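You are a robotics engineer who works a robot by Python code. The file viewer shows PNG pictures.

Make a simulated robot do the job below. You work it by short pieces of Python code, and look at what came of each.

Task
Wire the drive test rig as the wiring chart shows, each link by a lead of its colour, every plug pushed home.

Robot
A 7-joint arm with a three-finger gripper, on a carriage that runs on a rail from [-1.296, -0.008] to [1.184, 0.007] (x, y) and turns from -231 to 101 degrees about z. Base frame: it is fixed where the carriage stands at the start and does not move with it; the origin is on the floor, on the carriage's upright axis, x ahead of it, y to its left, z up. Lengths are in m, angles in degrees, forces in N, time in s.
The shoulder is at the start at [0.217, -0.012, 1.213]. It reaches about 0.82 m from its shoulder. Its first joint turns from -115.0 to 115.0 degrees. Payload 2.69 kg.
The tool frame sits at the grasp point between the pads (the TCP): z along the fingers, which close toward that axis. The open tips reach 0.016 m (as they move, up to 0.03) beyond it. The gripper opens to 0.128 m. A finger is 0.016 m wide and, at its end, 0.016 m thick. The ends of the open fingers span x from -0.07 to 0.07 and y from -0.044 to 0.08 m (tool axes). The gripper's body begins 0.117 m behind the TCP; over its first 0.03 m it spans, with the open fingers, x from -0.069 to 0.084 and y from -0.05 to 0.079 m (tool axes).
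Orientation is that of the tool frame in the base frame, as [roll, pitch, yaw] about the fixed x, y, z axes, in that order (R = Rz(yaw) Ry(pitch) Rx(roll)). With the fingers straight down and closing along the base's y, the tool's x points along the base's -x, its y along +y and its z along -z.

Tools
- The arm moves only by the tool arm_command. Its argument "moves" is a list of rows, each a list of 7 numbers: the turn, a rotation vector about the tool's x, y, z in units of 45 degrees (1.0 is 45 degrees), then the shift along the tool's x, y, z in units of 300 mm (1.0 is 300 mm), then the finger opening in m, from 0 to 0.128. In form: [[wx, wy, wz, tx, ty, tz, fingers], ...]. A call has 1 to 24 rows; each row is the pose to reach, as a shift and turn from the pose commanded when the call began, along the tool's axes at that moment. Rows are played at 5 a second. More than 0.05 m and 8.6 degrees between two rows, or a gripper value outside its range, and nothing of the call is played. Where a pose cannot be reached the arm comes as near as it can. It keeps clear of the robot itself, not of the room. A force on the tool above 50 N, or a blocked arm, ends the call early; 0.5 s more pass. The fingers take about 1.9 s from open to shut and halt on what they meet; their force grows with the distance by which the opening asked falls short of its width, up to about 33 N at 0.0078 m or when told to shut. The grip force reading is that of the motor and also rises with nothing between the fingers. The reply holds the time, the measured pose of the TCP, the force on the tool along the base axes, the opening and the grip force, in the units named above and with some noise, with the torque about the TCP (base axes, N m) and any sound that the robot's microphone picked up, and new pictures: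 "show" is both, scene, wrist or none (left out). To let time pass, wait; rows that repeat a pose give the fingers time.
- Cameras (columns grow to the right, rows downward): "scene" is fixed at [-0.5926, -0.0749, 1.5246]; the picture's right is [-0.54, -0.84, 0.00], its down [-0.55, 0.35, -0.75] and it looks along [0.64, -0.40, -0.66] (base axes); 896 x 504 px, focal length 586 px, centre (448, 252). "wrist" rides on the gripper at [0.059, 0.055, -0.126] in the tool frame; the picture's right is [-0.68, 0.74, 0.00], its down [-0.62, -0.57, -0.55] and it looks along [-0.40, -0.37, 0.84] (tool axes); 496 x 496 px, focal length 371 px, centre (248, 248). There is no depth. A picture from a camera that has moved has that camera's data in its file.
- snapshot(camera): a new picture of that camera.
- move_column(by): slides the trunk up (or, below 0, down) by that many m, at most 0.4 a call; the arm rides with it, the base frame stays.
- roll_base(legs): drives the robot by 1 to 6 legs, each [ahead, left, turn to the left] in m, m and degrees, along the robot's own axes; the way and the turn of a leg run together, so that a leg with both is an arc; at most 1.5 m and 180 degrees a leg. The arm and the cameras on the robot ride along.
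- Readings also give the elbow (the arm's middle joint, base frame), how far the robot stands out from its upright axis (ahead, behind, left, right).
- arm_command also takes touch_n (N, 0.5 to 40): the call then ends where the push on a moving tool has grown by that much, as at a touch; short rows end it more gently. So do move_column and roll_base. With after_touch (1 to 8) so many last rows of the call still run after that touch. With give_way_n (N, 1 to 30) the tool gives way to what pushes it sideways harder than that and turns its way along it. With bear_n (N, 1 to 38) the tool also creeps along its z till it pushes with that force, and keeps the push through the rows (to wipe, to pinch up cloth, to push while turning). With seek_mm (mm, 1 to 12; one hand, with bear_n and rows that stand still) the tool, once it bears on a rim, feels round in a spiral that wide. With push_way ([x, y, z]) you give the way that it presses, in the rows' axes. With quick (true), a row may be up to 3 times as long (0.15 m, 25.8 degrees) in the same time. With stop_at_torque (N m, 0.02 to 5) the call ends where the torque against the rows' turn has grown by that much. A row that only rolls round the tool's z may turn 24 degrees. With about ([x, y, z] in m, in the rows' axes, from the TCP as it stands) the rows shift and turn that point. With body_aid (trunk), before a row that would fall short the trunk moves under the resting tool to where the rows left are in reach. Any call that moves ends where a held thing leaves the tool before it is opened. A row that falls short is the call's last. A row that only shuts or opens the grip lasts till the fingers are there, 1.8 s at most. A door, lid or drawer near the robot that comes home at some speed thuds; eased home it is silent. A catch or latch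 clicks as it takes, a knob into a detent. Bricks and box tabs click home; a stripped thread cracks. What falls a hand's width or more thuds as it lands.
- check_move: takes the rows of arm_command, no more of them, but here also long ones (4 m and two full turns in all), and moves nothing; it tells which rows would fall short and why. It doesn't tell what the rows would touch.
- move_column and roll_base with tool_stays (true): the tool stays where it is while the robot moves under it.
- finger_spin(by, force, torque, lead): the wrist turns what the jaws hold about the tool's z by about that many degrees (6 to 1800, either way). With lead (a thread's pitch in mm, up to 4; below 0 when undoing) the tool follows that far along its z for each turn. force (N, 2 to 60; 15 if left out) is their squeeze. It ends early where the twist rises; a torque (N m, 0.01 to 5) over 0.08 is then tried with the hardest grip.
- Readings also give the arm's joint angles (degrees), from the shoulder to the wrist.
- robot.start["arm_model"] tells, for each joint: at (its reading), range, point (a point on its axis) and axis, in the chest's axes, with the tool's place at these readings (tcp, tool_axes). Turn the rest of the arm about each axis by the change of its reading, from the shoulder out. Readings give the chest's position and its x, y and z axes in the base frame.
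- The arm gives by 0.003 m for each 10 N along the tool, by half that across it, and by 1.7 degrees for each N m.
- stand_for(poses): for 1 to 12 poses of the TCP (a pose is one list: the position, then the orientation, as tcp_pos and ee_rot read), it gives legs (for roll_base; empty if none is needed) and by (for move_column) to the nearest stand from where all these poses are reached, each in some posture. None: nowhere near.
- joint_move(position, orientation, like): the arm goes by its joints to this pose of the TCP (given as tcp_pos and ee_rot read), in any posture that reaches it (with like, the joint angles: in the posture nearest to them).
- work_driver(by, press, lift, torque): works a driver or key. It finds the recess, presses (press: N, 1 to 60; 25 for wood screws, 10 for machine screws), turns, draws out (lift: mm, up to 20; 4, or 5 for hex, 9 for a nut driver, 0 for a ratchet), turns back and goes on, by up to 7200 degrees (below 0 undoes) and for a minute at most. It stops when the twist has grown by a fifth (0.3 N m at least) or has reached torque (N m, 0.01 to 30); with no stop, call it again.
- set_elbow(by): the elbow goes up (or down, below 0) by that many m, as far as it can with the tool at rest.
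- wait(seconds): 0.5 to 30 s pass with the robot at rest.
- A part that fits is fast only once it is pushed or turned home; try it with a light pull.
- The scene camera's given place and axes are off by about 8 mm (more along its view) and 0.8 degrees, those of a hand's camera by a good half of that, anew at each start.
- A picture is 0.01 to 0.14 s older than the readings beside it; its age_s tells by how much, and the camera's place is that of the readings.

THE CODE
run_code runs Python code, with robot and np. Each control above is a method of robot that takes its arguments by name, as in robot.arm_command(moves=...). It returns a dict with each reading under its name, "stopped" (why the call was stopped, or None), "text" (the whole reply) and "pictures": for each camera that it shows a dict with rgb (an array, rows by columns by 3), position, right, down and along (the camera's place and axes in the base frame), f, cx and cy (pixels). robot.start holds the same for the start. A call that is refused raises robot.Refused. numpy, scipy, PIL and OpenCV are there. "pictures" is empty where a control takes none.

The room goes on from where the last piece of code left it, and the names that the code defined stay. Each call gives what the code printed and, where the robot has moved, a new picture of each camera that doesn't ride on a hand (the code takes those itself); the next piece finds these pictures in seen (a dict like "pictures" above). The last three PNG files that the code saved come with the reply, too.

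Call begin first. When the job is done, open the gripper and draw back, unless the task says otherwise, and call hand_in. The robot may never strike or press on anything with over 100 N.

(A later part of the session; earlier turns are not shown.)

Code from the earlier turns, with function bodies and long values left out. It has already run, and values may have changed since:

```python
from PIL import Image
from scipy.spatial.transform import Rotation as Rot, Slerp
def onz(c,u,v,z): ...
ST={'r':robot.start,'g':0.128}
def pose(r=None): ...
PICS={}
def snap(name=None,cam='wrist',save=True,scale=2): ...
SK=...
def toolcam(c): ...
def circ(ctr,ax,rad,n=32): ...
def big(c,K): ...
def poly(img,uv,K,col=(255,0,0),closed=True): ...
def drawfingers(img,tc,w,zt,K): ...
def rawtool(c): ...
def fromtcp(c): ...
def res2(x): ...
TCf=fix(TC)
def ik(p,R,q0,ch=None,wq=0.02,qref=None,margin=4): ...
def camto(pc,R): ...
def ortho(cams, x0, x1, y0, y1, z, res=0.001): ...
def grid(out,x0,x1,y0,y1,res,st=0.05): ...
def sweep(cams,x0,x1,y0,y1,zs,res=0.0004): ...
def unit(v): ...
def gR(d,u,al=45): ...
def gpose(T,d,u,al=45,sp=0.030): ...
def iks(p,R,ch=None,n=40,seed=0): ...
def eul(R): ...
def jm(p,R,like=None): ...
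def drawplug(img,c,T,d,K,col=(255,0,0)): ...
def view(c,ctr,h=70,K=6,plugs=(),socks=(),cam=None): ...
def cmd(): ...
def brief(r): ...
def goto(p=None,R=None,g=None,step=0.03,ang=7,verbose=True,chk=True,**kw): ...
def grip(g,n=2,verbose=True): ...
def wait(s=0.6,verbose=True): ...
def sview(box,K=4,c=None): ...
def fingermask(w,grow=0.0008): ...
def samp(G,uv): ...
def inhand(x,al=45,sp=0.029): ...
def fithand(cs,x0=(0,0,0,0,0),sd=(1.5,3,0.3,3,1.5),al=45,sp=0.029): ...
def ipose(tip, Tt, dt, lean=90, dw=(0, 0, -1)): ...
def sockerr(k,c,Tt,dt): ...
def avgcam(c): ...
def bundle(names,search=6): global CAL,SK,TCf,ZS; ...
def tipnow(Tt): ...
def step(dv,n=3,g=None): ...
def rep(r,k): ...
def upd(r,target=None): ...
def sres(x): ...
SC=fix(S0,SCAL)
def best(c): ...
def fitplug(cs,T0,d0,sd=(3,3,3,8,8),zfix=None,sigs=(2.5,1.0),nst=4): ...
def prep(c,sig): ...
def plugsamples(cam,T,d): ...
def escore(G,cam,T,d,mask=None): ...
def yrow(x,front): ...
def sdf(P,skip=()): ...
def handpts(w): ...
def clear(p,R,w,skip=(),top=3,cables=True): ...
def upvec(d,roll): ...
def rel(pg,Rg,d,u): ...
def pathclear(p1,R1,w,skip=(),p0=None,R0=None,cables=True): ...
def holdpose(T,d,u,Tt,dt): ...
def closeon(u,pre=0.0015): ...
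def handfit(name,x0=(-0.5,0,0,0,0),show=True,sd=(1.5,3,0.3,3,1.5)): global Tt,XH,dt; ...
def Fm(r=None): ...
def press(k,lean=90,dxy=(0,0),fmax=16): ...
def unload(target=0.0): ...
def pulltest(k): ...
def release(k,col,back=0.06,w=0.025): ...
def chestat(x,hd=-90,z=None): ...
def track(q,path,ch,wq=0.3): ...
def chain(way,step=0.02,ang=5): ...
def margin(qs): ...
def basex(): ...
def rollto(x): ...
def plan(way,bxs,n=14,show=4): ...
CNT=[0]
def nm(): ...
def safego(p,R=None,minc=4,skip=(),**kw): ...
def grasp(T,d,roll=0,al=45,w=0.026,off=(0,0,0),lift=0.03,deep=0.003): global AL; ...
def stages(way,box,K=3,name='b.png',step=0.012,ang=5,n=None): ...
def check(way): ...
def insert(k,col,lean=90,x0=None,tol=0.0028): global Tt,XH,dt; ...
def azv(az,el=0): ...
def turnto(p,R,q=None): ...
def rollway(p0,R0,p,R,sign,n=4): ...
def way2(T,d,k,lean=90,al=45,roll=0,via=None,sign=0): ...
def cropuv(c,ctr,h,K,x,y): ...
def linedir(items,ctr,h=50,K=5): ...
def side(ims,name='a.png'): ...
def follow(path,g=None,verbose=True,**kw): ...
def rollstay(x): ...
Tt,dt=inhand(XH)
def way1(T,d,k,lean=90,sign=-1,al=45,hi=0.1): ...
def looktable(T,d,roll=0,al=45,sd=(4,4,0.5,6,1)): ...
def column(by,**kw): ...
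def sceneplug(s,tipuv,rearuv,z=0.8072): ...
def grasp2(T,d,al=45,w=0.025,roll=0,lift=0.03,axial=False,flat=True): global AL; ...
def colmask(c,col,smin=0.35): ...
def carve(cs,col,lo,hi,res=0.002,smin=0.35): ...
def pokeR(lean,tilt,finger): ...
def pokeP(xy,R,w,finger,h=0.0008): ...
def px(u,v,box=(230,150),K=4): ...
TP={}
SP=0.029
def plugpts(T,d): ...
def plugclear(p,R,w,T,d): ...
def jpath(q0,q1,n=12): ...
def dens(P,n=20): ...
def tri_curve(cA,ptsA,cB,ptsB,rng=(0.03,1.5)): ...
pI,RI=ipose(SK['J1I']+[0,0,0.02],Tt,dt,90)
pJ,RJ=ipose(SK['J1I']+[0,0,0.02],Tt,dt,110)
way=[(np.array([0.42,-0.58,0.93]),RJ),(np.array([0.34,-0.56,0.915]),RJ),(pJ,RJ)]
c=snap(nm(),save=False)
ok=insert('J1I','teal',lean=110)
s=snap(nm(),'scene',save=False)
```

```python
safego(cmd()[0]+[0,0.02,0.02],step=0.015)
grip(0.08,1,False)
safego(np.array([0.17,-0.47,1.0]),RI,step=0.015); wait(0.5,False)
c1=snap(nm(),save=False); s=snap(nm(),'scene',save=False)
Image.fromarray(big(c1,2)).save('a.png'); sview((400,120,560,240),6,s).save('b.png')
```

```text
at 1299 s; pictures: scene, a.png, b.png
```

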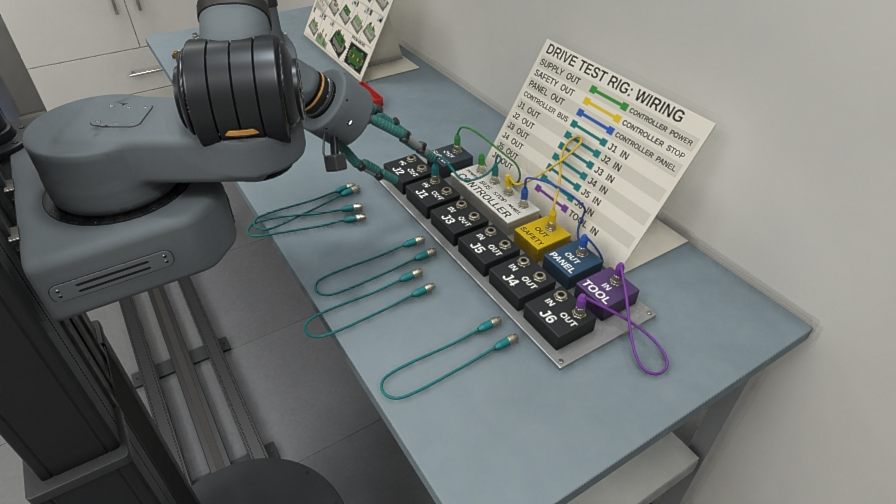

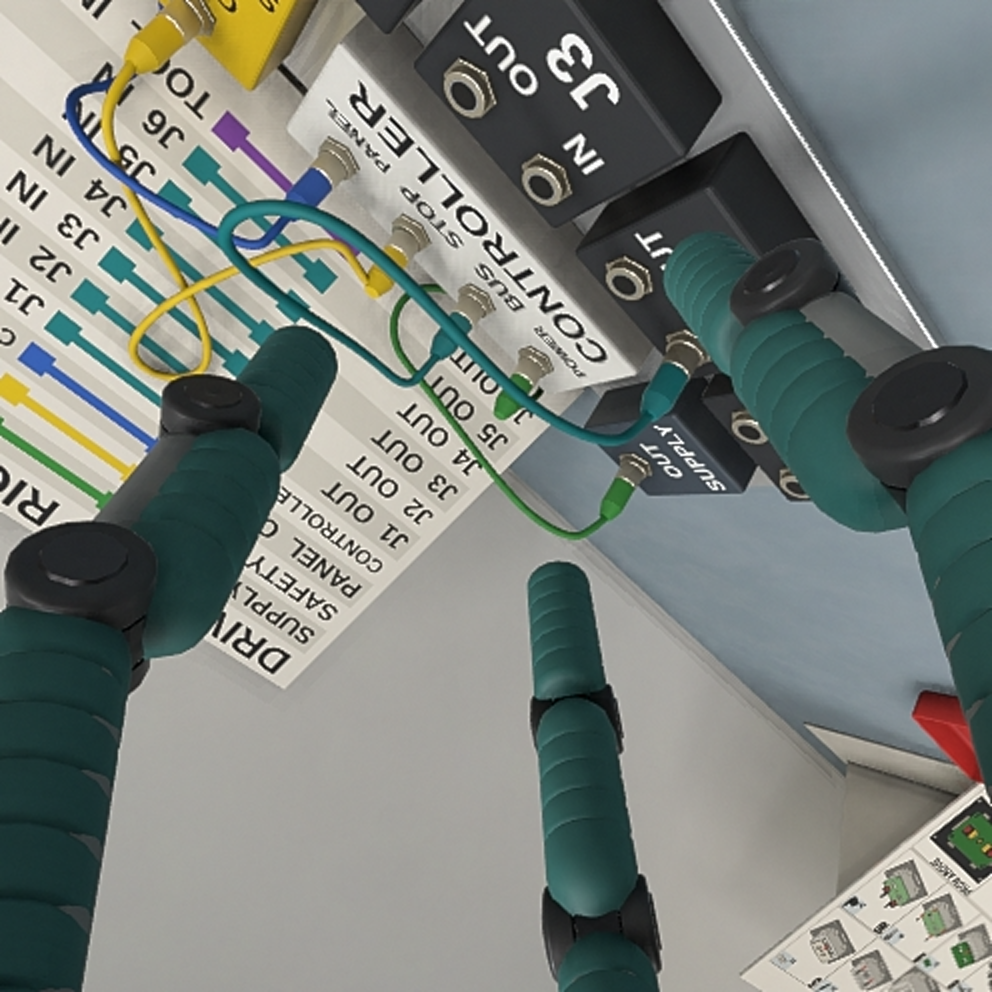

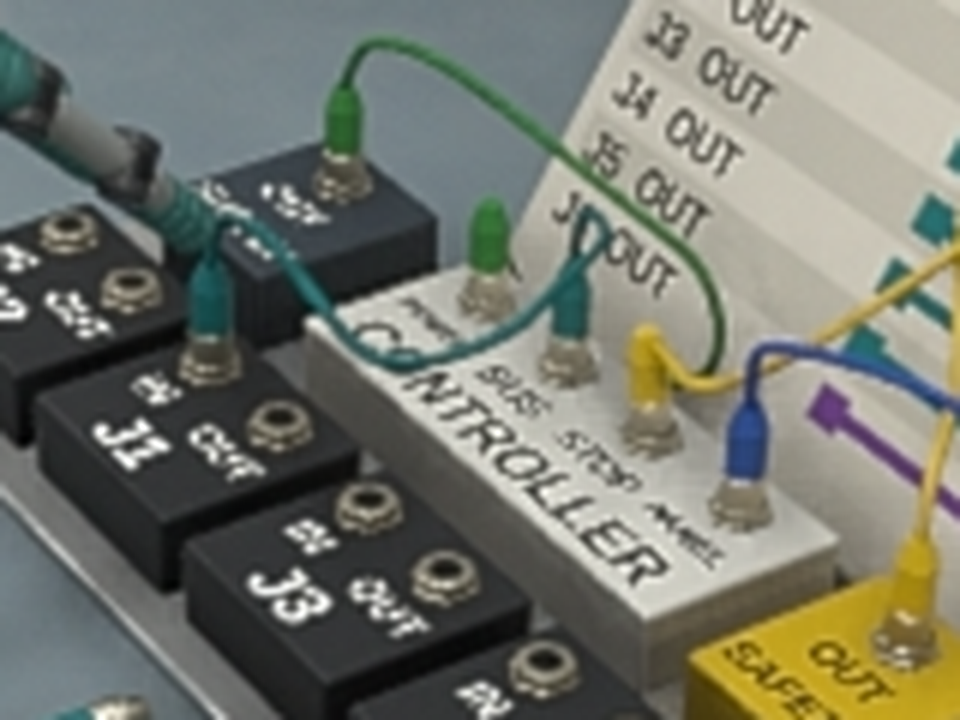

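```python
from scipy.optimize import least_squares
from scipy.interpolate import CubicSpline
def resamp(P,n):
    P=np.array(P,float); s=np.r_[0,np.cumsum(np.linalg.norm(np.diff(P,axis=0),axis=1))]
    cs=CubicSpline(s,P); Q=cs(np.linspace(0,s[-1],400)); s2=np.r_[0,np.cumsum(np.linalg.norm(np.diff(Q,axis=0),axis=1))]
    return np.stack([np.interp(np.linspace(0,s2[-1],n),s2,Q[:,j]) for j in range(P.shape[1])],1)
def rays(c,uv):
    uv=np.array(uv,float); r=np.array(c['along'])+np.outer((uv[:,0]-c['cx'])/c['f'],c['right'])+np.outer((uv[:,1]-c['cy'])/c['f'],c['down']); return r/np.linalg.norm(r,axis=1)[:,None]
def curve3(cA,pA,cB,pB,n=80):
    # order-keeping match of two traces by ray distance
    A=resamp(pA,n);B=resamp(pB,n);ra=rays(cA,A);rb=rays(cB,B);oa=np.array(cA['position']);ob=np.array(cB['position'])
    N=np.cross(ra[:,None],rb[None]);nn=np.linalg.norm(N,axis=2);D=np.abs(N@(ob-oa))/nn
    ta=np.einsum('ijk,ijk->ij',np.cross((ob-oa)[None,None],np.broadcast_to(rb[None],N.shape)),N)/nn**2
    P=oa+ra[:,None]*ta[...,None]
    C=np.full((n,n),1e9);C[0,0]=0;bk={}
    for i in range(n):
        for j in range(n):
            for di,dj in((1,1),(1,0),(0,1),(2,1),(1,2)):
                if i>=di and j>=dj:
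                    v=C[i-di,j-dj]+D[i,j]*(di+dj)/2+0.6*np.linalg.norm(P[i,j]-P[i-di,j-dj])
                    if v<C[i,j]: C[i,j]=v;bk[i,j]=(i-di,j-dj)
    k=(n-1,n-1);o=[k]
    while k!=(0,0): k=bk[k];o.append(k)
    Q=np.array([P[k] for k in o[::-1]]); e=np.mean([D[k] for k in o])
    from scipy.ndimage import gaussian_filter1d
    Q=gaussian_filter1d(Q,1.5,axis=0,mode='nearest'); L=np.linalg.norm(np.diff(Q,axis=0),axis=1).sum()
    print('len %.3f err %.1f mm'%(L,e*1000)); return resamp(Q[::3],40)
pw=np.array([(650,415),(628,436),(600,441),(550,418),(480,358),(420,298),(360,243),(310,213),(262,206),(232,218),(226,243),(250,275),(300,312),(360,352),(400,381),(420,376),(438,356)])/2
ps=[px(u,v,(400,120),6) for u,v in [(208,262),(215,228),(232,215),(262,230),(300,272),(335,322),(375,355),(420,360),(480,343),(535,312),(580,265),(603,230),(592,211),(578,230),(572,265)]]
C=curve3(best(c1),pw,SC,ps); print(C[::2].round(3))
```

```text
len 0.395 err 0.6 mm
[[ 0.267 -0.592  0.887]
 [ 0.258 -0.589  0.904]
 [ 0.243 -0.589  0.916]
 [ 0.224 -0.588  0.922]
 [ 0.205 -0.583  0.927]
 [ 0.186 -0.578  0.93 ]
 [ 0.167 -0.572  0.933]
 [ 0.148 -0.567  0.936]
 [ 0.128 -0.567  0.937]
 [ 0.11  -0.562  0.946]
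 [ 0.099 -0.574  0.953]
 [ 0.099 -0.594  0.954]
 [ 0.108 -0.612  0.951]
 [ 0.12  -0.627  0.945]
 [ 0.133 -0.64   0.938]
 [ 0.145 -0.654  0.931]
 [ 0.158 -0.668  0.923]
 [ 0.171 -0.682  0.917]
 [ 0.186 -0.693  0.911]
 [ 0.201 -0.697  0.899]]
at 1299 s; pictures: none, as the robot has not moved
```

```python
grip(0.014,1,False)
safego(np.array([0.165,-0.50,0.935]),RI,step=0.015)
ims=[]
for p in ([0.165,-0.58,0.935],[0.165,-0.63,0.94],[0.16,-0.665,0.95]):
    r=safego(np.array(p),RI,step=0.005,touch_n=2.5); wait(0.5,False); print(r['stopped'],Fm(ST['r'])); ims.append(sview((400,100,580,240),4))
    if r['stopped']: break
safego(np.array([0.165,-0.50,0.96]),RI,step=0.01,touch_n=2.5); wait(0.5,False); ims.append(sview((400,100,580,240),4))
W_,H_=ims[0].size;o=Image.new('RGB',(2*W_,2*H_))
for i,im in enumerate(ims): o.paste(im,(W_*(i%2),H_*(i//2)))
o.save('b.png')
```

```text
None [ 0.1   0.04 -0.34]
None [0.03 0.39 0.02]
None [-0.07  0.14 -0.24]
at 1320 s; pictures: scene, b.png
```

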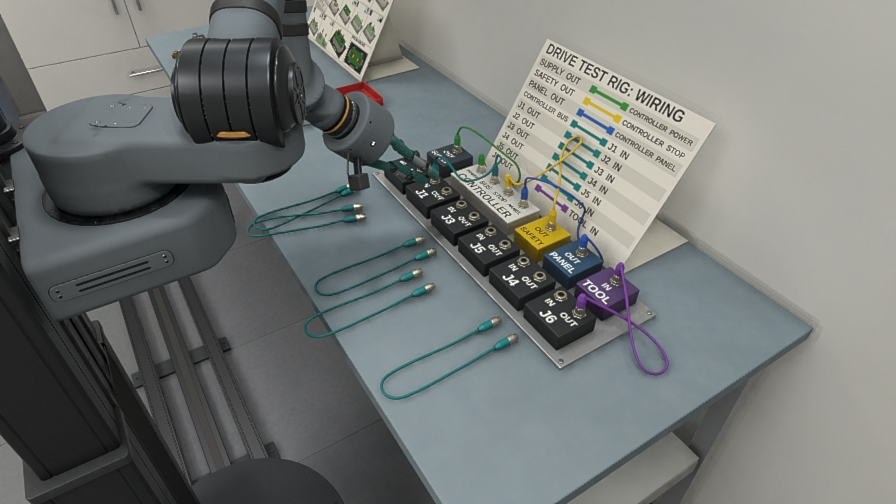

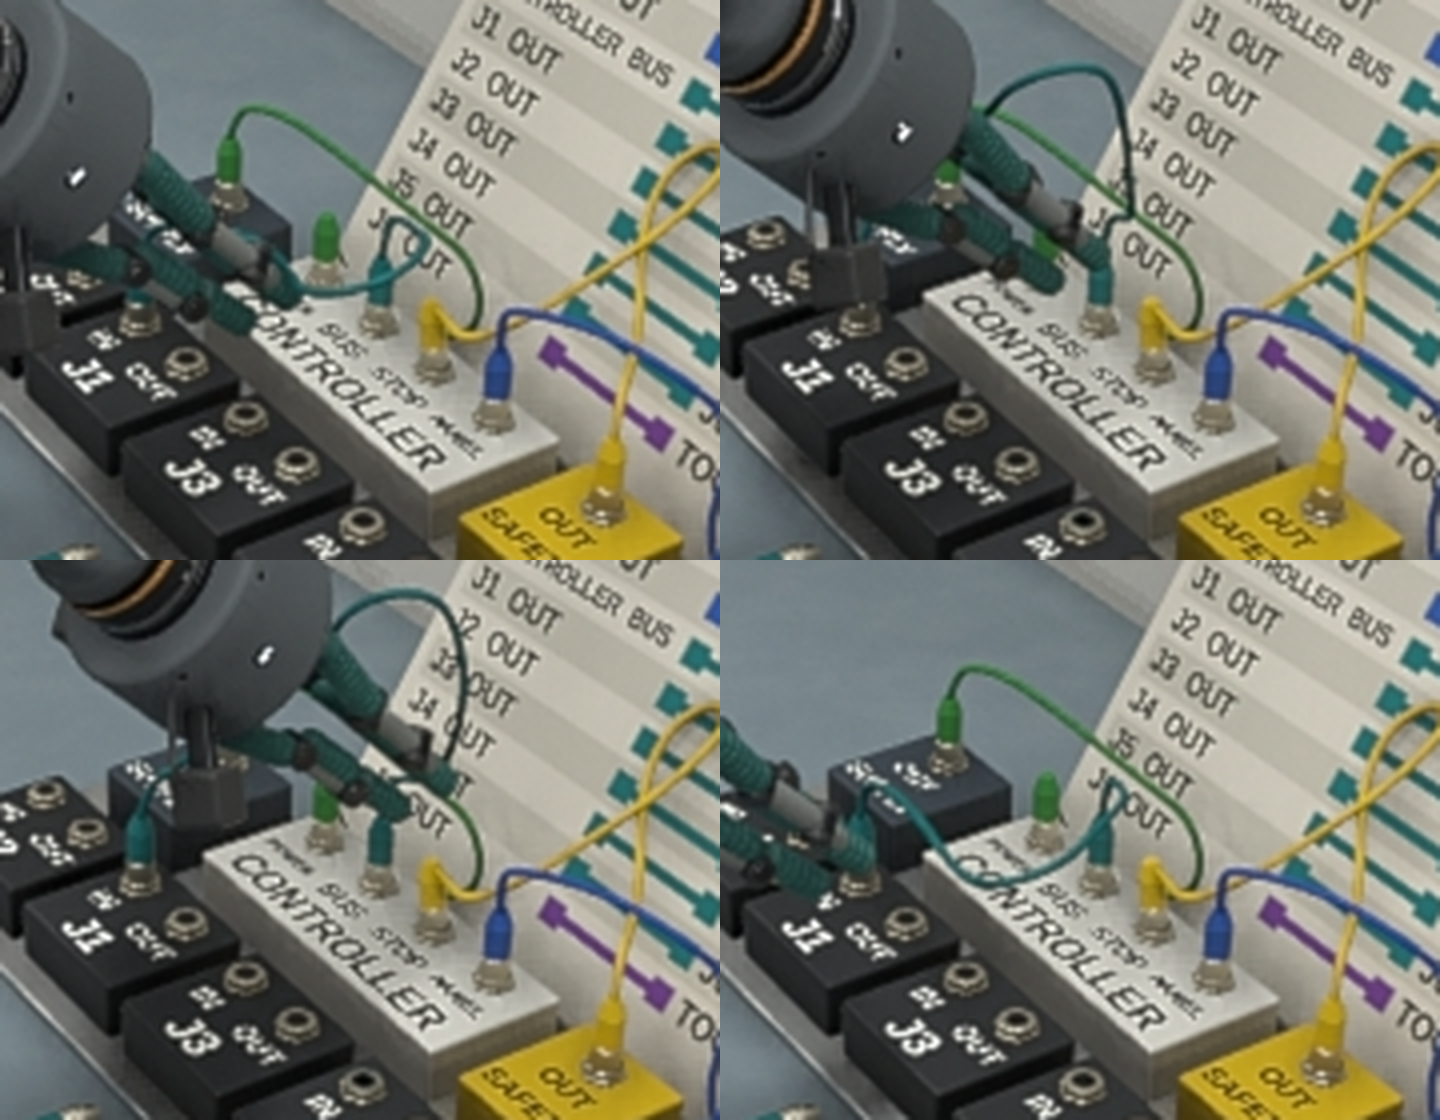

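```python
CAB0={'BUS':C}
s=snap(nm(),'scene',save=False)
T,d=fitplug([s],*TP['T2a'],sd=(2,2,0.3,4,0.7),sigs=(1.2,0.8))
W=way1(T,d,'J2O')
bx,q=plan(W,[0.55,0.65,0.75,0.85])
sview((235,170,385,250),8,s).save('b.png')
```

```text
fit [ 0.2792 -0.4368  0.8072] [-0.2628 -0.9648 -0.0007] az -105.2 el -0.0 [-0.5 -0.4  0.  -3.6  0. ] 118
plan 33 0.75 [ 42.  42.  49. 124. -63. -50. 113.] [ 70.  68.  71.  25.  72. 110.  62.] 4
plan 33 0.75 [ 17.  74.  54. 107. -82. -51. 131.] [95. 40. 65. 41. 59. 97. 43.] 4
plan 30 0.75 [ 11.  80.  55. 102. -86. -51. 136.] [95. 37. 62. 34. 58. 95. 39.] 3
plan 28 0.85 [ 52.  30.  56.  99. -82. -47. 138.] [ 60.  84.  65.  42.  61. 101.  36.] 4
at 1320 s; pictures: b.png
```

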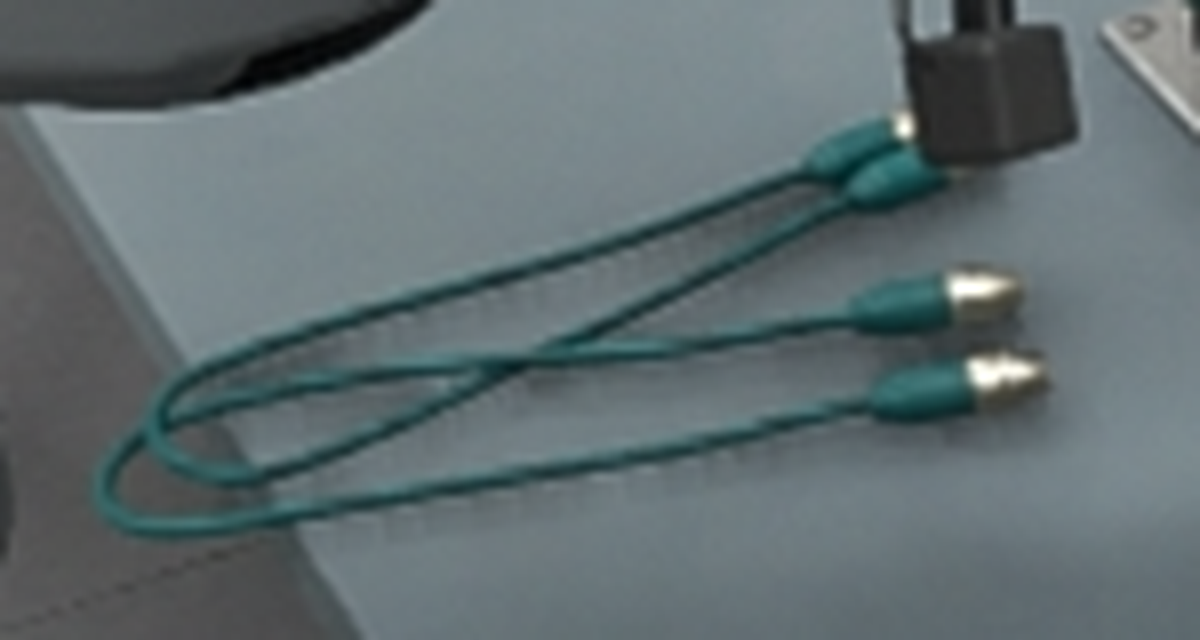

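```python
grip(0.06,1,False)
safego(np.array([0.12,-0.50,1.10]),RI,step=0.02)
rollto(0.45)
print(cmd()[0], ST['r']['joint angles'])
hv=W[0][0]+[0,0,0.12]
q1=track(q,[(hv,W[0][1])]*3,chestat(0.75))[-1]; print(q1.round())
for o in jpath(ST['r']['joint angles'],q1,7): print(*o)
```

```text
base [0.439, 0.0034, -90.1] [0.5093, -0.4985, 1.0996] None
[ 0.5093 -0.4985  1.0996] [48.4, -101.3, 19.6, 143.1, 81.9, -42.2, -102.3]
[ 51.  29.  24. 128. -84. -47. 143.]
[ 0.51 -0.5   1.1 ] [ 0.43 -0.24  1.51] [ 0.51 -0.3   1.3 ] (242.3, 'J2', 'Atip')
[ 0.44 -0.59  1.13] [ 0.39 -0.28  1.51] [ 0.45 -0.37  1.3 ] (240.1, 'skSUPPLY', 'Btip')
[ 0.35 -0.65  1.15] [ 0.34 -0.29  1.51] [ 0.36 -0.41  1.3 ] (226.0, 'wall', 'Ctip')
[ 0.24 -0.66  1.16] [ 0.29 -0.29  1.51] [ 0.26 -0.41  1.3 ] (222.7, 'wall', 'Ctip')
[ 0.13 -0.61  1.16] [ 0.24 -0.27  1.5 ] [ 0.16 -0.38  1.3 ] (235.1, 'skCPANEL', 'Btip')
[ 0.04 -0.53  1.14] [ 0.19 -0.23  1.5 ] [ 0.08 -0.3   1.31] (249.6, 'J5', 'Btip')
[-0.02 -0.39  1.11] [ 0.17 -0.18  1.5 ] [ 0.03 -0.2   1.31] (262.9, 'J5', 'Btip')
at 1325 s; pictures: scene
```

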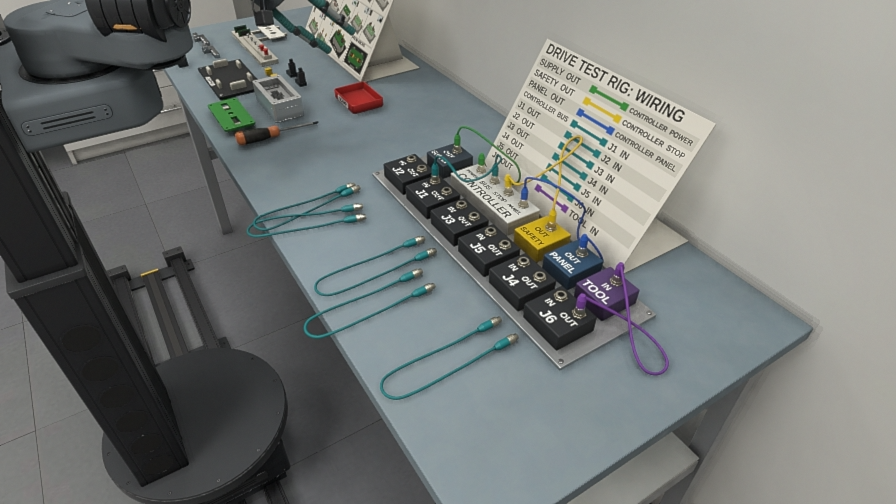

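```python
jm(hv+[basex()-0.75,0,0],W[0][1],q1)
rollto(0.75)
def lookpose(P,R,uv=(150,110),dist=0.2):
    ray=unit(np.array(TCf['along'])+np.array(TCf['right'])*(uv[0]-TCf['cx'])/TCf['f']+np.array(TCf['down'])*(uv[1]-TCf['cy'])/TCf['f'])
    return np.array(P)-R@(np.array(TCf['position'])+dist*ray)
X=onz(SC,235+160/8,170+425/8,0.803); print(X)
pl=lookpose(X,W[0][1],(110,130),0.24); print(pl,check([(pl,W[0][1])]))
```

```text
t 1330.4 p [-0.0164, -0.3987, 1.1116] rot [134.9, 0.0, -15.4] F [-0.3, 0.2, 1.1] T [-0.02, 0.0, 0.03] w 0.0603 gf 0.0
[53.2, 25.6, 24.3, 128.5, -81.8, -45.8, 141.9]
base [0.7499, 0.0055, -90.8] [0.2884, -0.3944, 1.1113] None
[ 0.3776 -0.2441  0.803 ]
[ 0.3205 -0.1948  0.9104] every row is in reach
at 1333 s; pictures: scene
```

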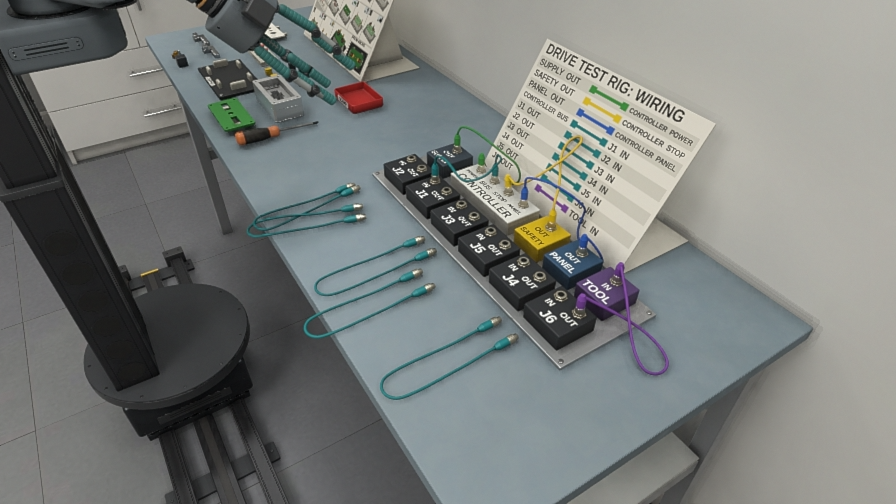

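```python
safego(pl,W[0][1],step=0.02); wait(0.5,False)
c=snap(nm(),save=False); Image.fromarray(big(c,2)).save('a.png'); view(c,X,h=50,K=8).save('b.png')
```

```text
at 1337 s; pictures: scene, a.png, b.png
```

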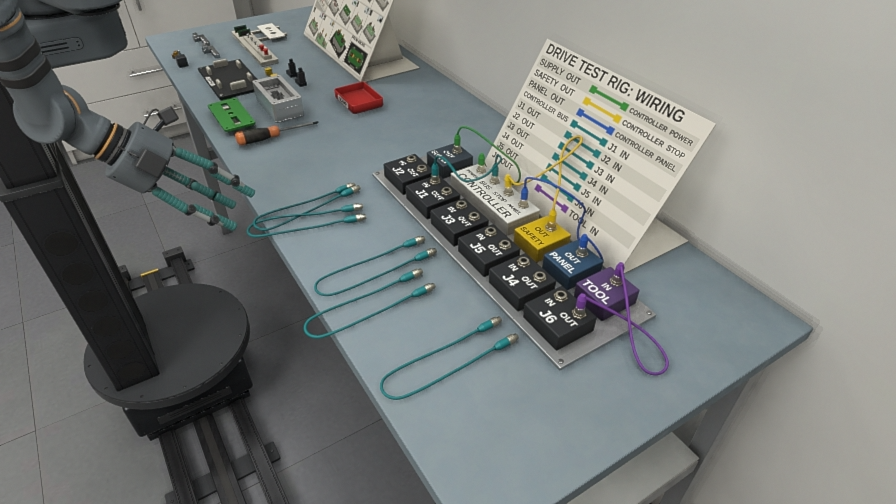

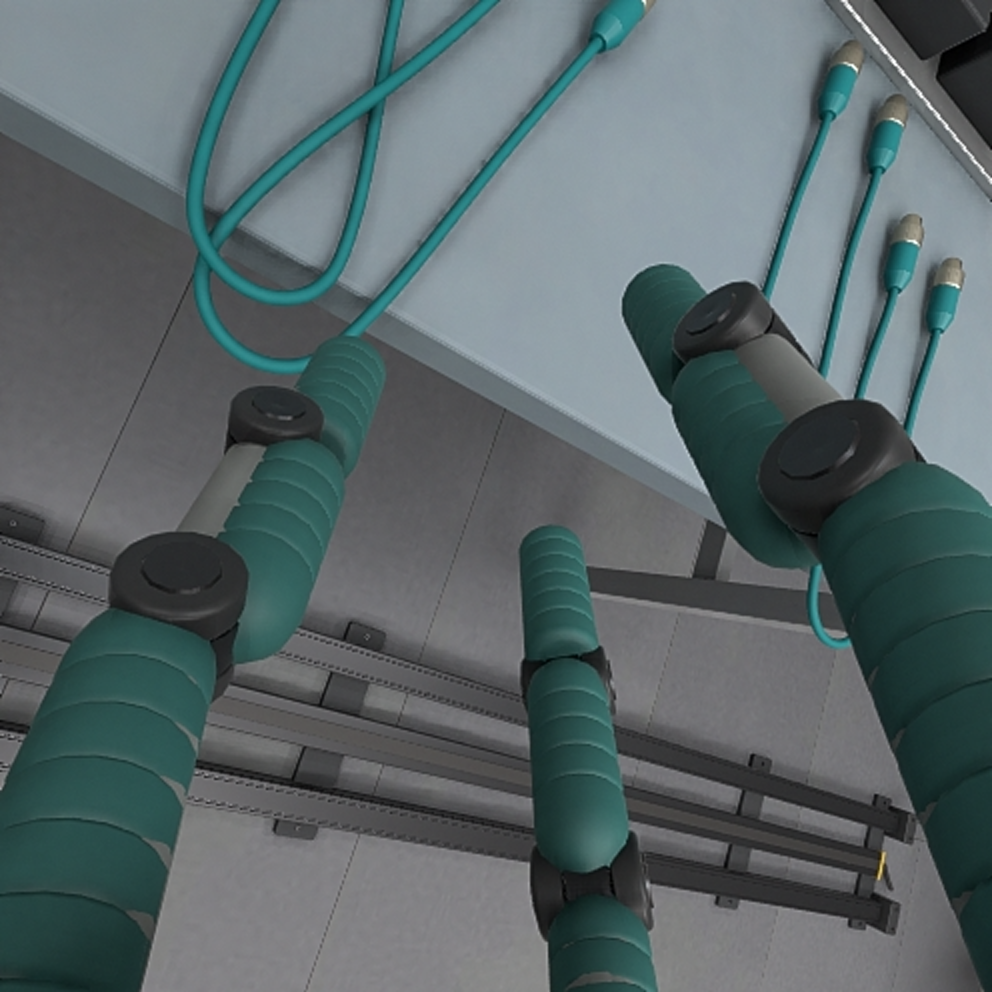

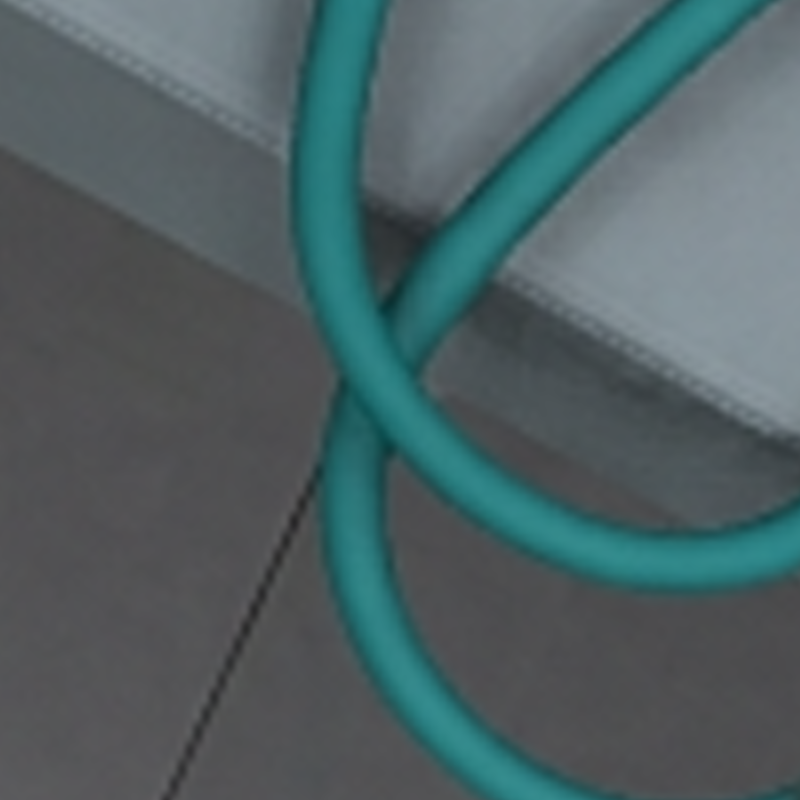

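```python
Rl=gR([0,-1,0],[0,0,1],45)
pl=lookpose([0.375,-0.445,0.807],Rl,(140,120),0.19); print(pl)
safego(pl+[0,0,0.02],Rl,step=0.02); safego(pl,Rl); wait(0.5,False)
c=snap(nm(),save=False); Image.fromarray(big(c,2)).save('a.png')
```

```text
[ 0.3152 -0.4178  0.8628]
at 1341 s; pictures: scene, a.png
```

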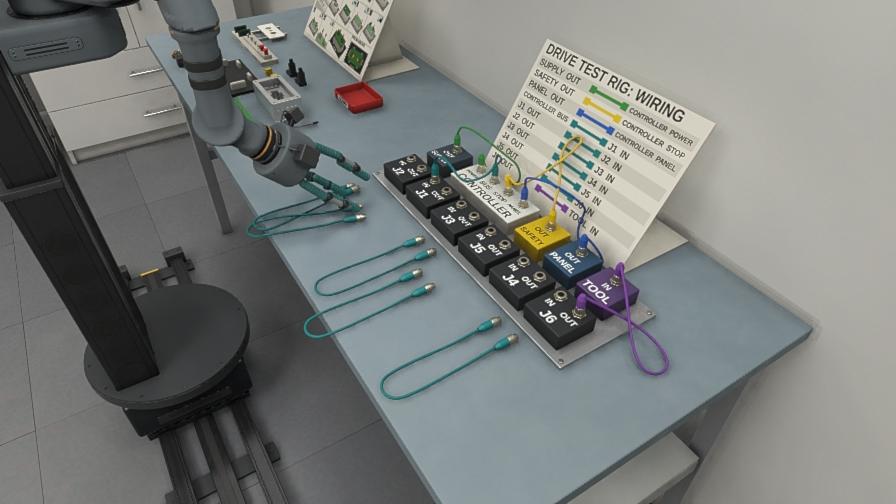

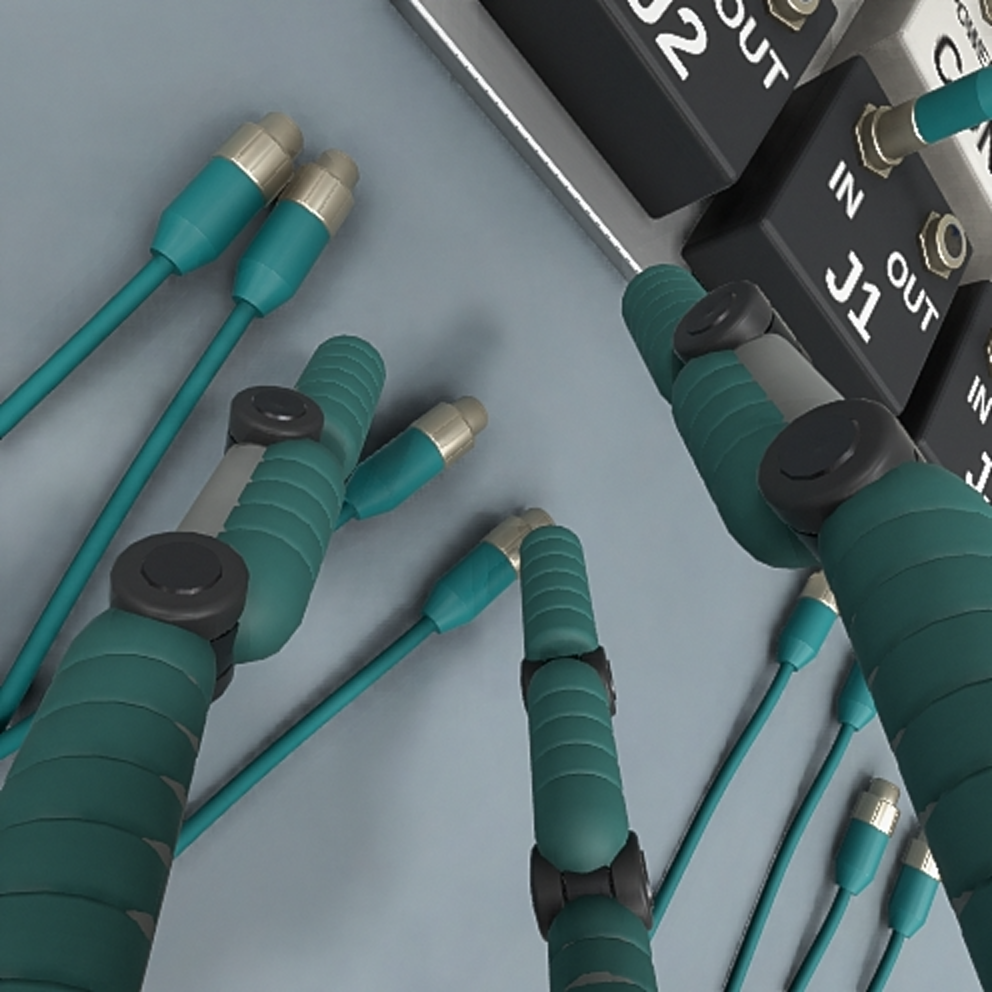

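```python
cb=best(c)
def wplug(c,tip,rear,K=2,z=0.8072,**kw):
    cb=best(c); a=onz(cb,tip[0]/K,tip[1]/K,z);b=onz(cb,rear[0]/K,rear[1]/K,z); d=unit(a-b)
    return fitplug([c],b+d*0.0445,d,sd=kw.get('sd',(2.5,2,0.3,5,0.7)))
TP['T1b']=wplug(c,(286,127),(166,262)); TP['T1a']=wplug(c,(340,162),(249,306)); TP['T2b']=wplug(c,(474,408),(352,508)); TP['T2a']=wplug(c,(540,518),(432,622))
for uv in [(120,305),(60,365),(0,425)]: print('b',onz(cb,uv[0]/2,uv[1]/2,0.805).round(4))
for uv in [(205,372),(150,460),(90,555),(10,690)]: print('a',onz(cb,uv[0]/2,uv[1]/2,0.804).round(4))
Rp=pokeR(60,28,'B')
for ln in (30,60,90):
    for f in 'ABC':
        Rp=pokeR(ln,28,f); pp=pokeP([0.392,-0.39],Rp,0.04,f); print(ln,f,np.round(eul(Rp)),round(np.degrees(Rot.from_matrix(Rl.T@Rp).magnitude())),clear(pp,Rp,0.04,(),2,False),check([(pp+[0,0,0.05],Rp),(pp,Rp),(pp+[0.08,0,0],Rp)])[:30])
```

```text
fit [ 0.3898 -0.4657  0.8072] [ 0.0157 -0.9999  0.0001] az -89.1 el 0.0 [-0.4  0.2  0.   0.8  0. ] 133
fit [ 0.3764 -0.4699  0.8072] [ 0.1179 -0.993  -0.0003] az -83.2 el -0.0 [-0.8 -0.1  0.   1.1 -0. ] 133
fit [ 0.312  -0.4468  0.8072] [-0.2758 -0.9612 -0.0007] az -106.0 el -0.0 [-1.  -0.  -0.   1.2 -0. ] 136
fit [ 0.2762 -0.4362  0.8072] [-0.2969 -0.9549  0.0018] az -107.3 el 0.1 [-1.   0.3  0.   2.5  0.1] 129
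b [ 0.3898 -0.4085  0.805 ]
b [ 0.3901 -0.391   0.805 ]
b [ 0.3904 -0.3747  0.805 ]
a [ 0.3685 -0.409   0.804 ]
a [ 0.3653 -0.3862  0.804 ]
a [ 0.3621 -0.3634  0.804 ]
a [ 0.3572 -0.3342  0.804 ]
30 A [-152.    0.  120.] 133 [(0.8, 'table', 'Atip'), (82.1, 'plate', 'Ctip')] every row is in reach
30 B [165.  24.  -3.] 39 [(0.8, 'table', 'Btip'), (82.0, 'plate', 'Atip')] every row is in reach
30 C [ 165.  -24. -117.] 115 [(0.8, 'table', 'Ctip'), (82.1, 'plate', 'Btip')] every row is in reach
60 A [-152.    0.  150.] 156 [(0.8, 'table', 'Atip'), (78.0, 'plate', 'Ctip')] every row is in reach
60 B [165.  24.  27.] 43 [(0.8, 'table', 'Btip'), (78.1, 'plate', 'Atip')] every row is in reach
60 C [165. -24. -87.] 87 [(0.8, 'table', 'Ctip'), (78.0, 'plate', 'Btip')] every row is in reach
90 A [-152.    0. -180.] 180 [(0.8, 'table', 'Atip'), (85.3, 'plate', 'Btip')] would fall short: row 2, 3, 4,
90 B [165.  24.  57.] 62 [(0.8, 'table', 'Btip'), (85.3, 'plate', 'Ctip')] every row is in reach
90 C [165. -24. -57.] 62 [(0.8, 'table', 'Ctip'), (85.3, 'plate', 'Atip')] every row is in reach
at 1341 s; pictures: scene
```

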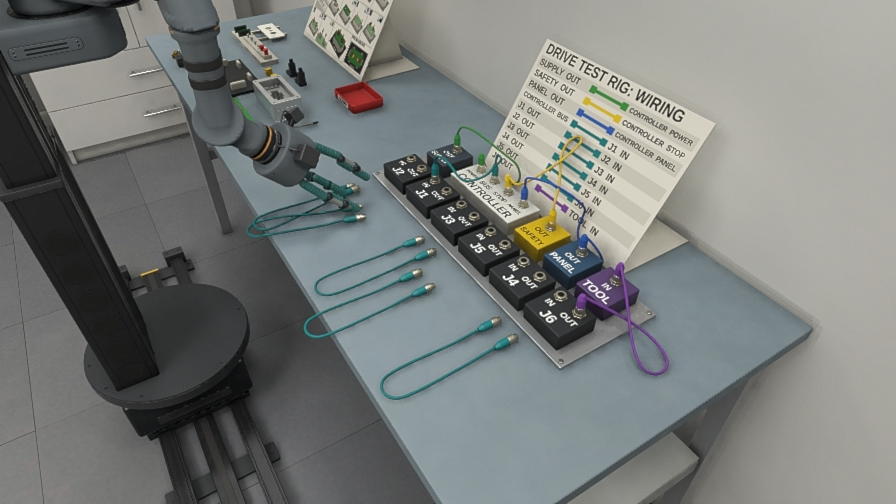

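```python
grip(0.04,1,False)
Rp=pokeR(75,28,'B'); pp=pokeP([0.379,-0.403],Rp,0.04,'B',0.001)
safego(cmd()[0]+[0,0,0.03]); safego(pp+[0,0,0.04],Rp,step=0.012)
r=goto(pp,Rp,step=0.003,touch_n=2.5,verbose=False); print(r['stopped'],(pose()[0]-pp).round(4))
ims=[]
for dx in (0.0,0.04,0.085):
    r=goto(pp+[dx,-dx*0.08,0],Rp,step=0.004,touch_n=3,verbose=False); wait(0.5,False); print(r['stopped'],Fm(ST['r'])); ims.append(sview((230,130,390,250),4))
    if r['stopped']: break
goto(cmd()[0]+[-0.012,0,0],Rp,step=0.003,verbose=False)
goto(cmd()[0]+[0,0,0.06],Rp,step=0.008,verbose=False); wait(1,False); ims.append(sview((230,130,390,250),4))
def quad(ims,name='b.png',n=2):
    W_,H_=ims[0].size;o=Image.new('RGB',(n*W_,((len(ims)+n-1)//n)*H_))
    for i,im in enumerate(ims): o.paste(im,(W_*(i%n),H_*(i//n)))
    o.save(name)
quad(ims)
```

```text
touch: stopped in row 14: the force on the tool changed by as much  [0.375, -0.4148, 0.8432]
stopped in row 14: the force on the tool changed by as much as was asked; the commanded pose now lies on the row's line, as far along as the tool got [-0.0009 -0.0002  0.0002]
None [-0.31  0.53 -0.04]
None [0.77 0.02 0.33]
  touch: stopped in row 8: the force on the tool changed by as much a [0.4397, -0.4205, 0.8424]
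stopped in row 8: the force on the tool changed by as much as was asked; the commanded pose now lies on the row's line, as far along as the tool got [ 0.39 -0.36  0.11]
at 1359 s; pictures: scene, b.png
```

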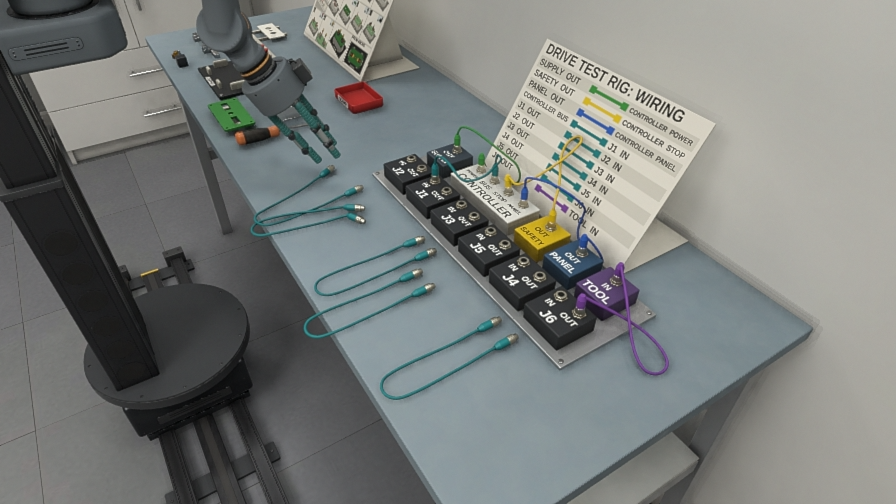

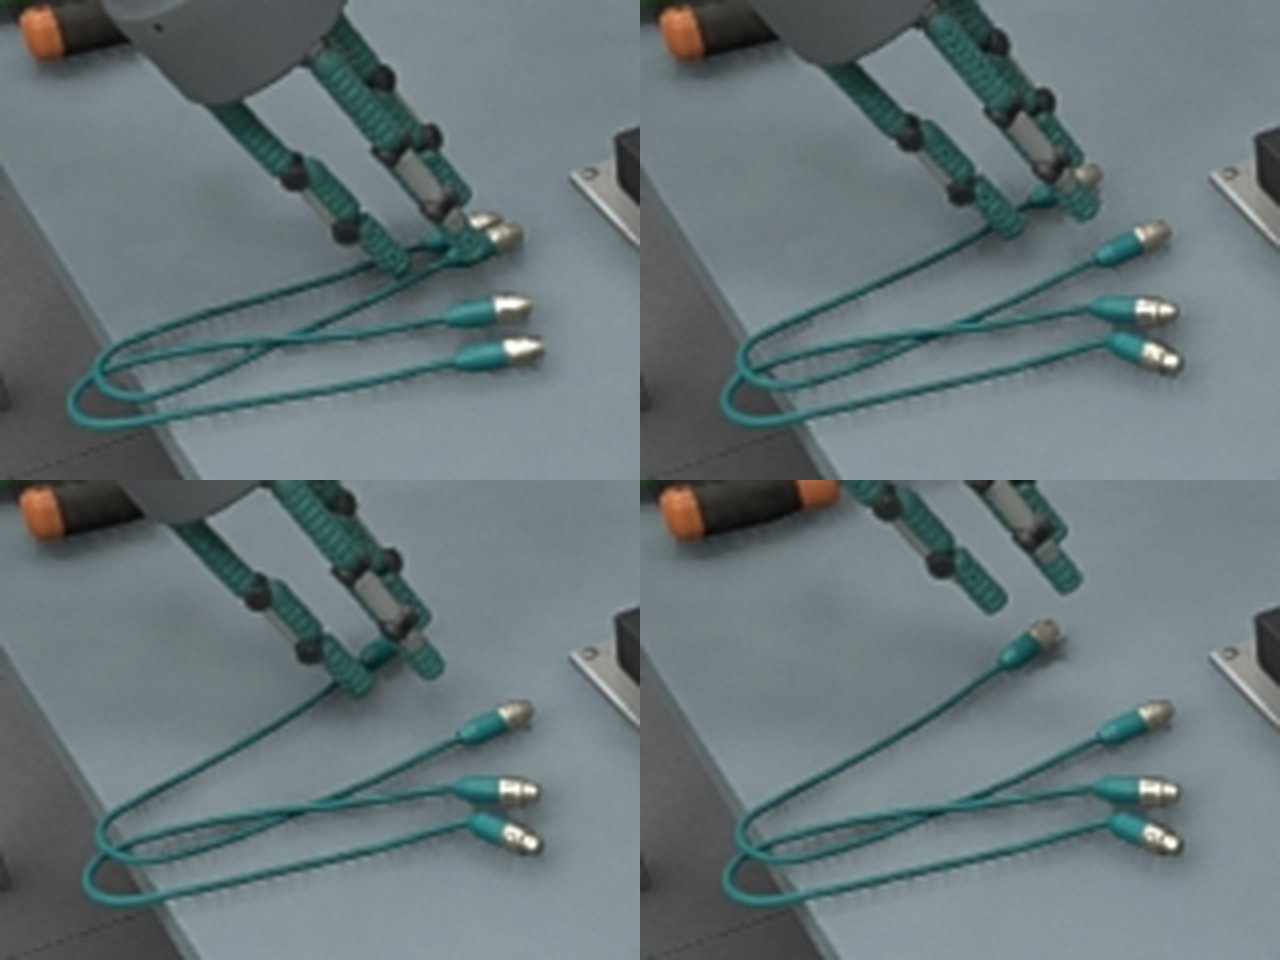

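```python
s=snap(nm(),'scene',save=False)
def px2(u,v): return (230+(u-640)/4-0.5,130+(v-480)/4-0.5)
TP['T2b']=sceneplug(s,px2(1181,792),px2(1094,788)); TP['T2a']=sceneplug(s,px2(1181,846),px2(1107,822)); TP['T1a']=sceneplug(s,px2(1172,707),px2(1097,741)); TP['T1b']=sceneplug(s,px2(1054,627),px2(1001,667))
T,d=TP['T2b']; T=T+[-0.003,0,0]
pg,Rg=gpose(T,d,upvec(d,0),45,SP)
for k in('T2a','T1a'): print(k,plugclear(pg,Rg,0.024,TP[k][0]+[-0.003,0,0],TP[k][1]))
grip(0.06,1,False)
print(check([(pg+[0,0,0.1],Rg),(pg,Rg),(pg+[0.11,0,0],Rg)]))
safego(pg+[0,0,0.1],Rg,step=0.015)
T,d=looktable(T,d,sd=(2.5,2.5,0.3,4,0.7))
c=snap(nm(),save=False); Image.fromarray(big(c,2)).save('b.png')
```

```text
len 0.04481632222375283
fit [ 0.3071 -0.4481  0.8072] [-0.5909 -0.8067  0.0018] az -126.2 el 0.1 [-1.8 -0.1  0.   0.4  0.1] 101
len 0.043604123278799305
fit [ 0.2664 -0.4282  0.8074] [-0.8764 -0.4815  0.0078] az -151.2 el 0.4 [-2.1 -0.   0.   2.9  0.4] 109
len 0.047886209694341375
fit [ 0.3766 -0.4766  0.8071] [ 0.1639 -0.9865 -0.0019] az -80.6 el -0.1 [-1.   0.2 -0.   0.1 -0.1] 119
len 0.04663188465384808
fit [ 0.4822 -0.4553  0.8072] [ 0.487  -0.8734 -0.0006] az -60.9 el -0.0 [-1.2 -0.2 -0.  -0.7 -0. ] 115
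T2a (np.float64(-2.9), 'Ctip')
T1a (np.float64(15.1), 'Bf')
every row is in reach
fit [ 0.3025 -0.4461  0.8073] [-0.6394 -0.7688  0.0022] az -129.7 el 0.1 [-0.6  1.3  0.   3.5  0. ] 143
fit [ 0.3026 -0.4465  0.8072] [-0.6363 -0.7715  0.0013] az -129.5 el 0.1 [ 0.2 -0.2 -0.1 -0.2 -0.1] 126
at 1367 s; pictures: scene, a.png, b.png
```

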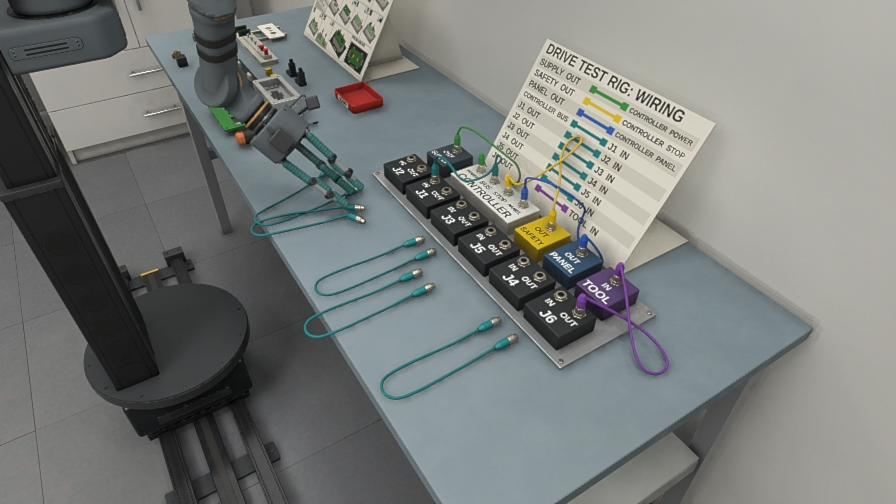

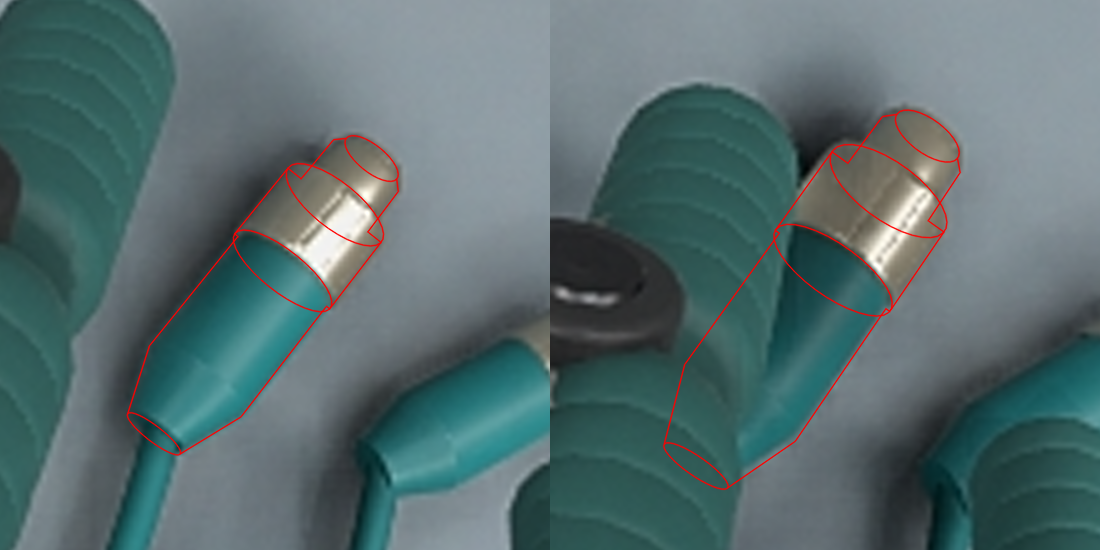

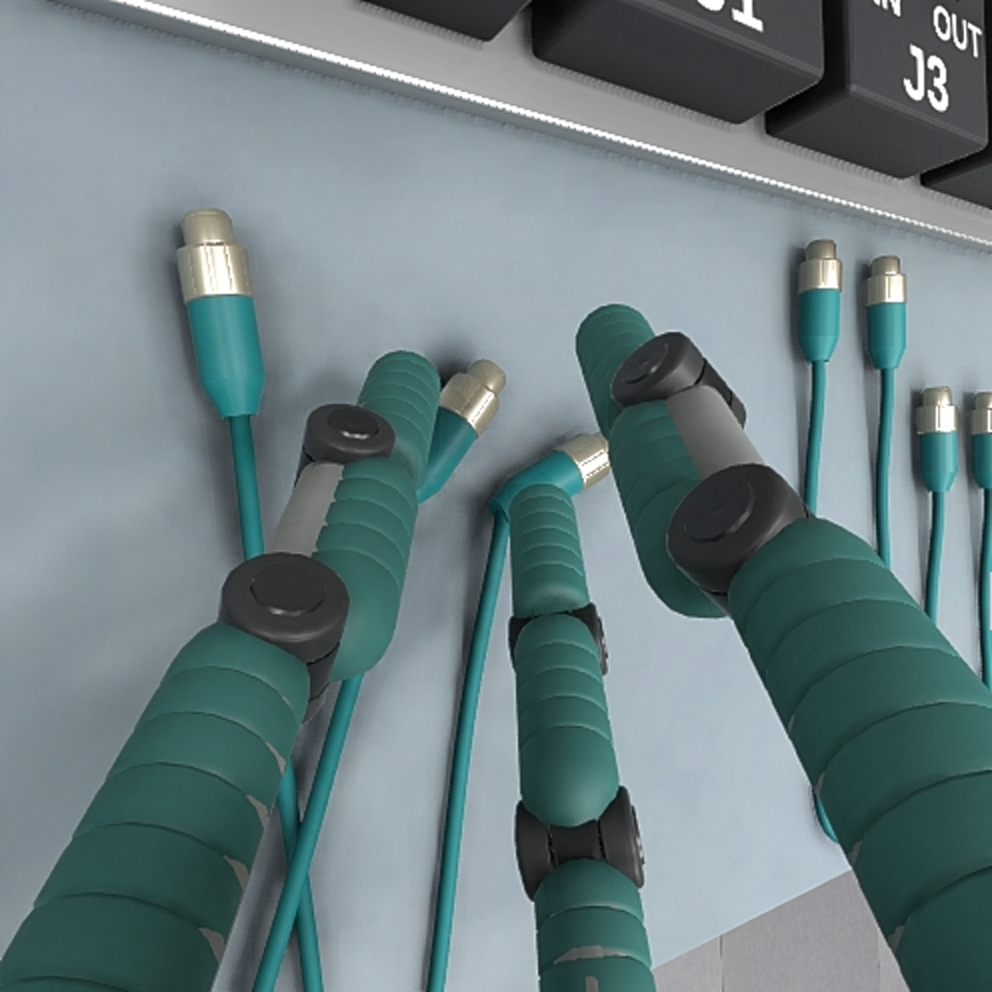

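```python
Tn,dn=fitplug([c,PICS['n%d'%(CNT[0]-2)]],TP['T2a'][0]+[-0.003,0,0],TP['T2a'][1],sd=(2.5,2.5,0.3,5,0.7)); TP['T2a']=(Tn,dn)
for sp in (0.029,0.026,0.023):
    pg,Rg=gpose(T,d,upvec(d,0),45,sp); print(sp,plugclear(pg,Rg,0.0238,Tn,dn),plugclear(pg,Rg,0.0205,Tn,dn))
```

```text
fit [ 0.262  -0.4266  0.8074] [-0.9054 -0.4245  0.0075] az -154.9 el 0.4 [ 0.5  0.7 -0.   3.7 -0. ] 124
0.029 (np.float64(-3.8), 'Ctip') (np.float64(-2.5), 'Ctip')
0.026 (np.float64(-3.8), 'Ctip') (np.float64(-2.5), 'Ctip')
0.023 (np.float64(-3.8), 'Cf') (np.float64(-2.4), 'Ctip')
at 1367 s; pictures: none, as the robot has not moved
```

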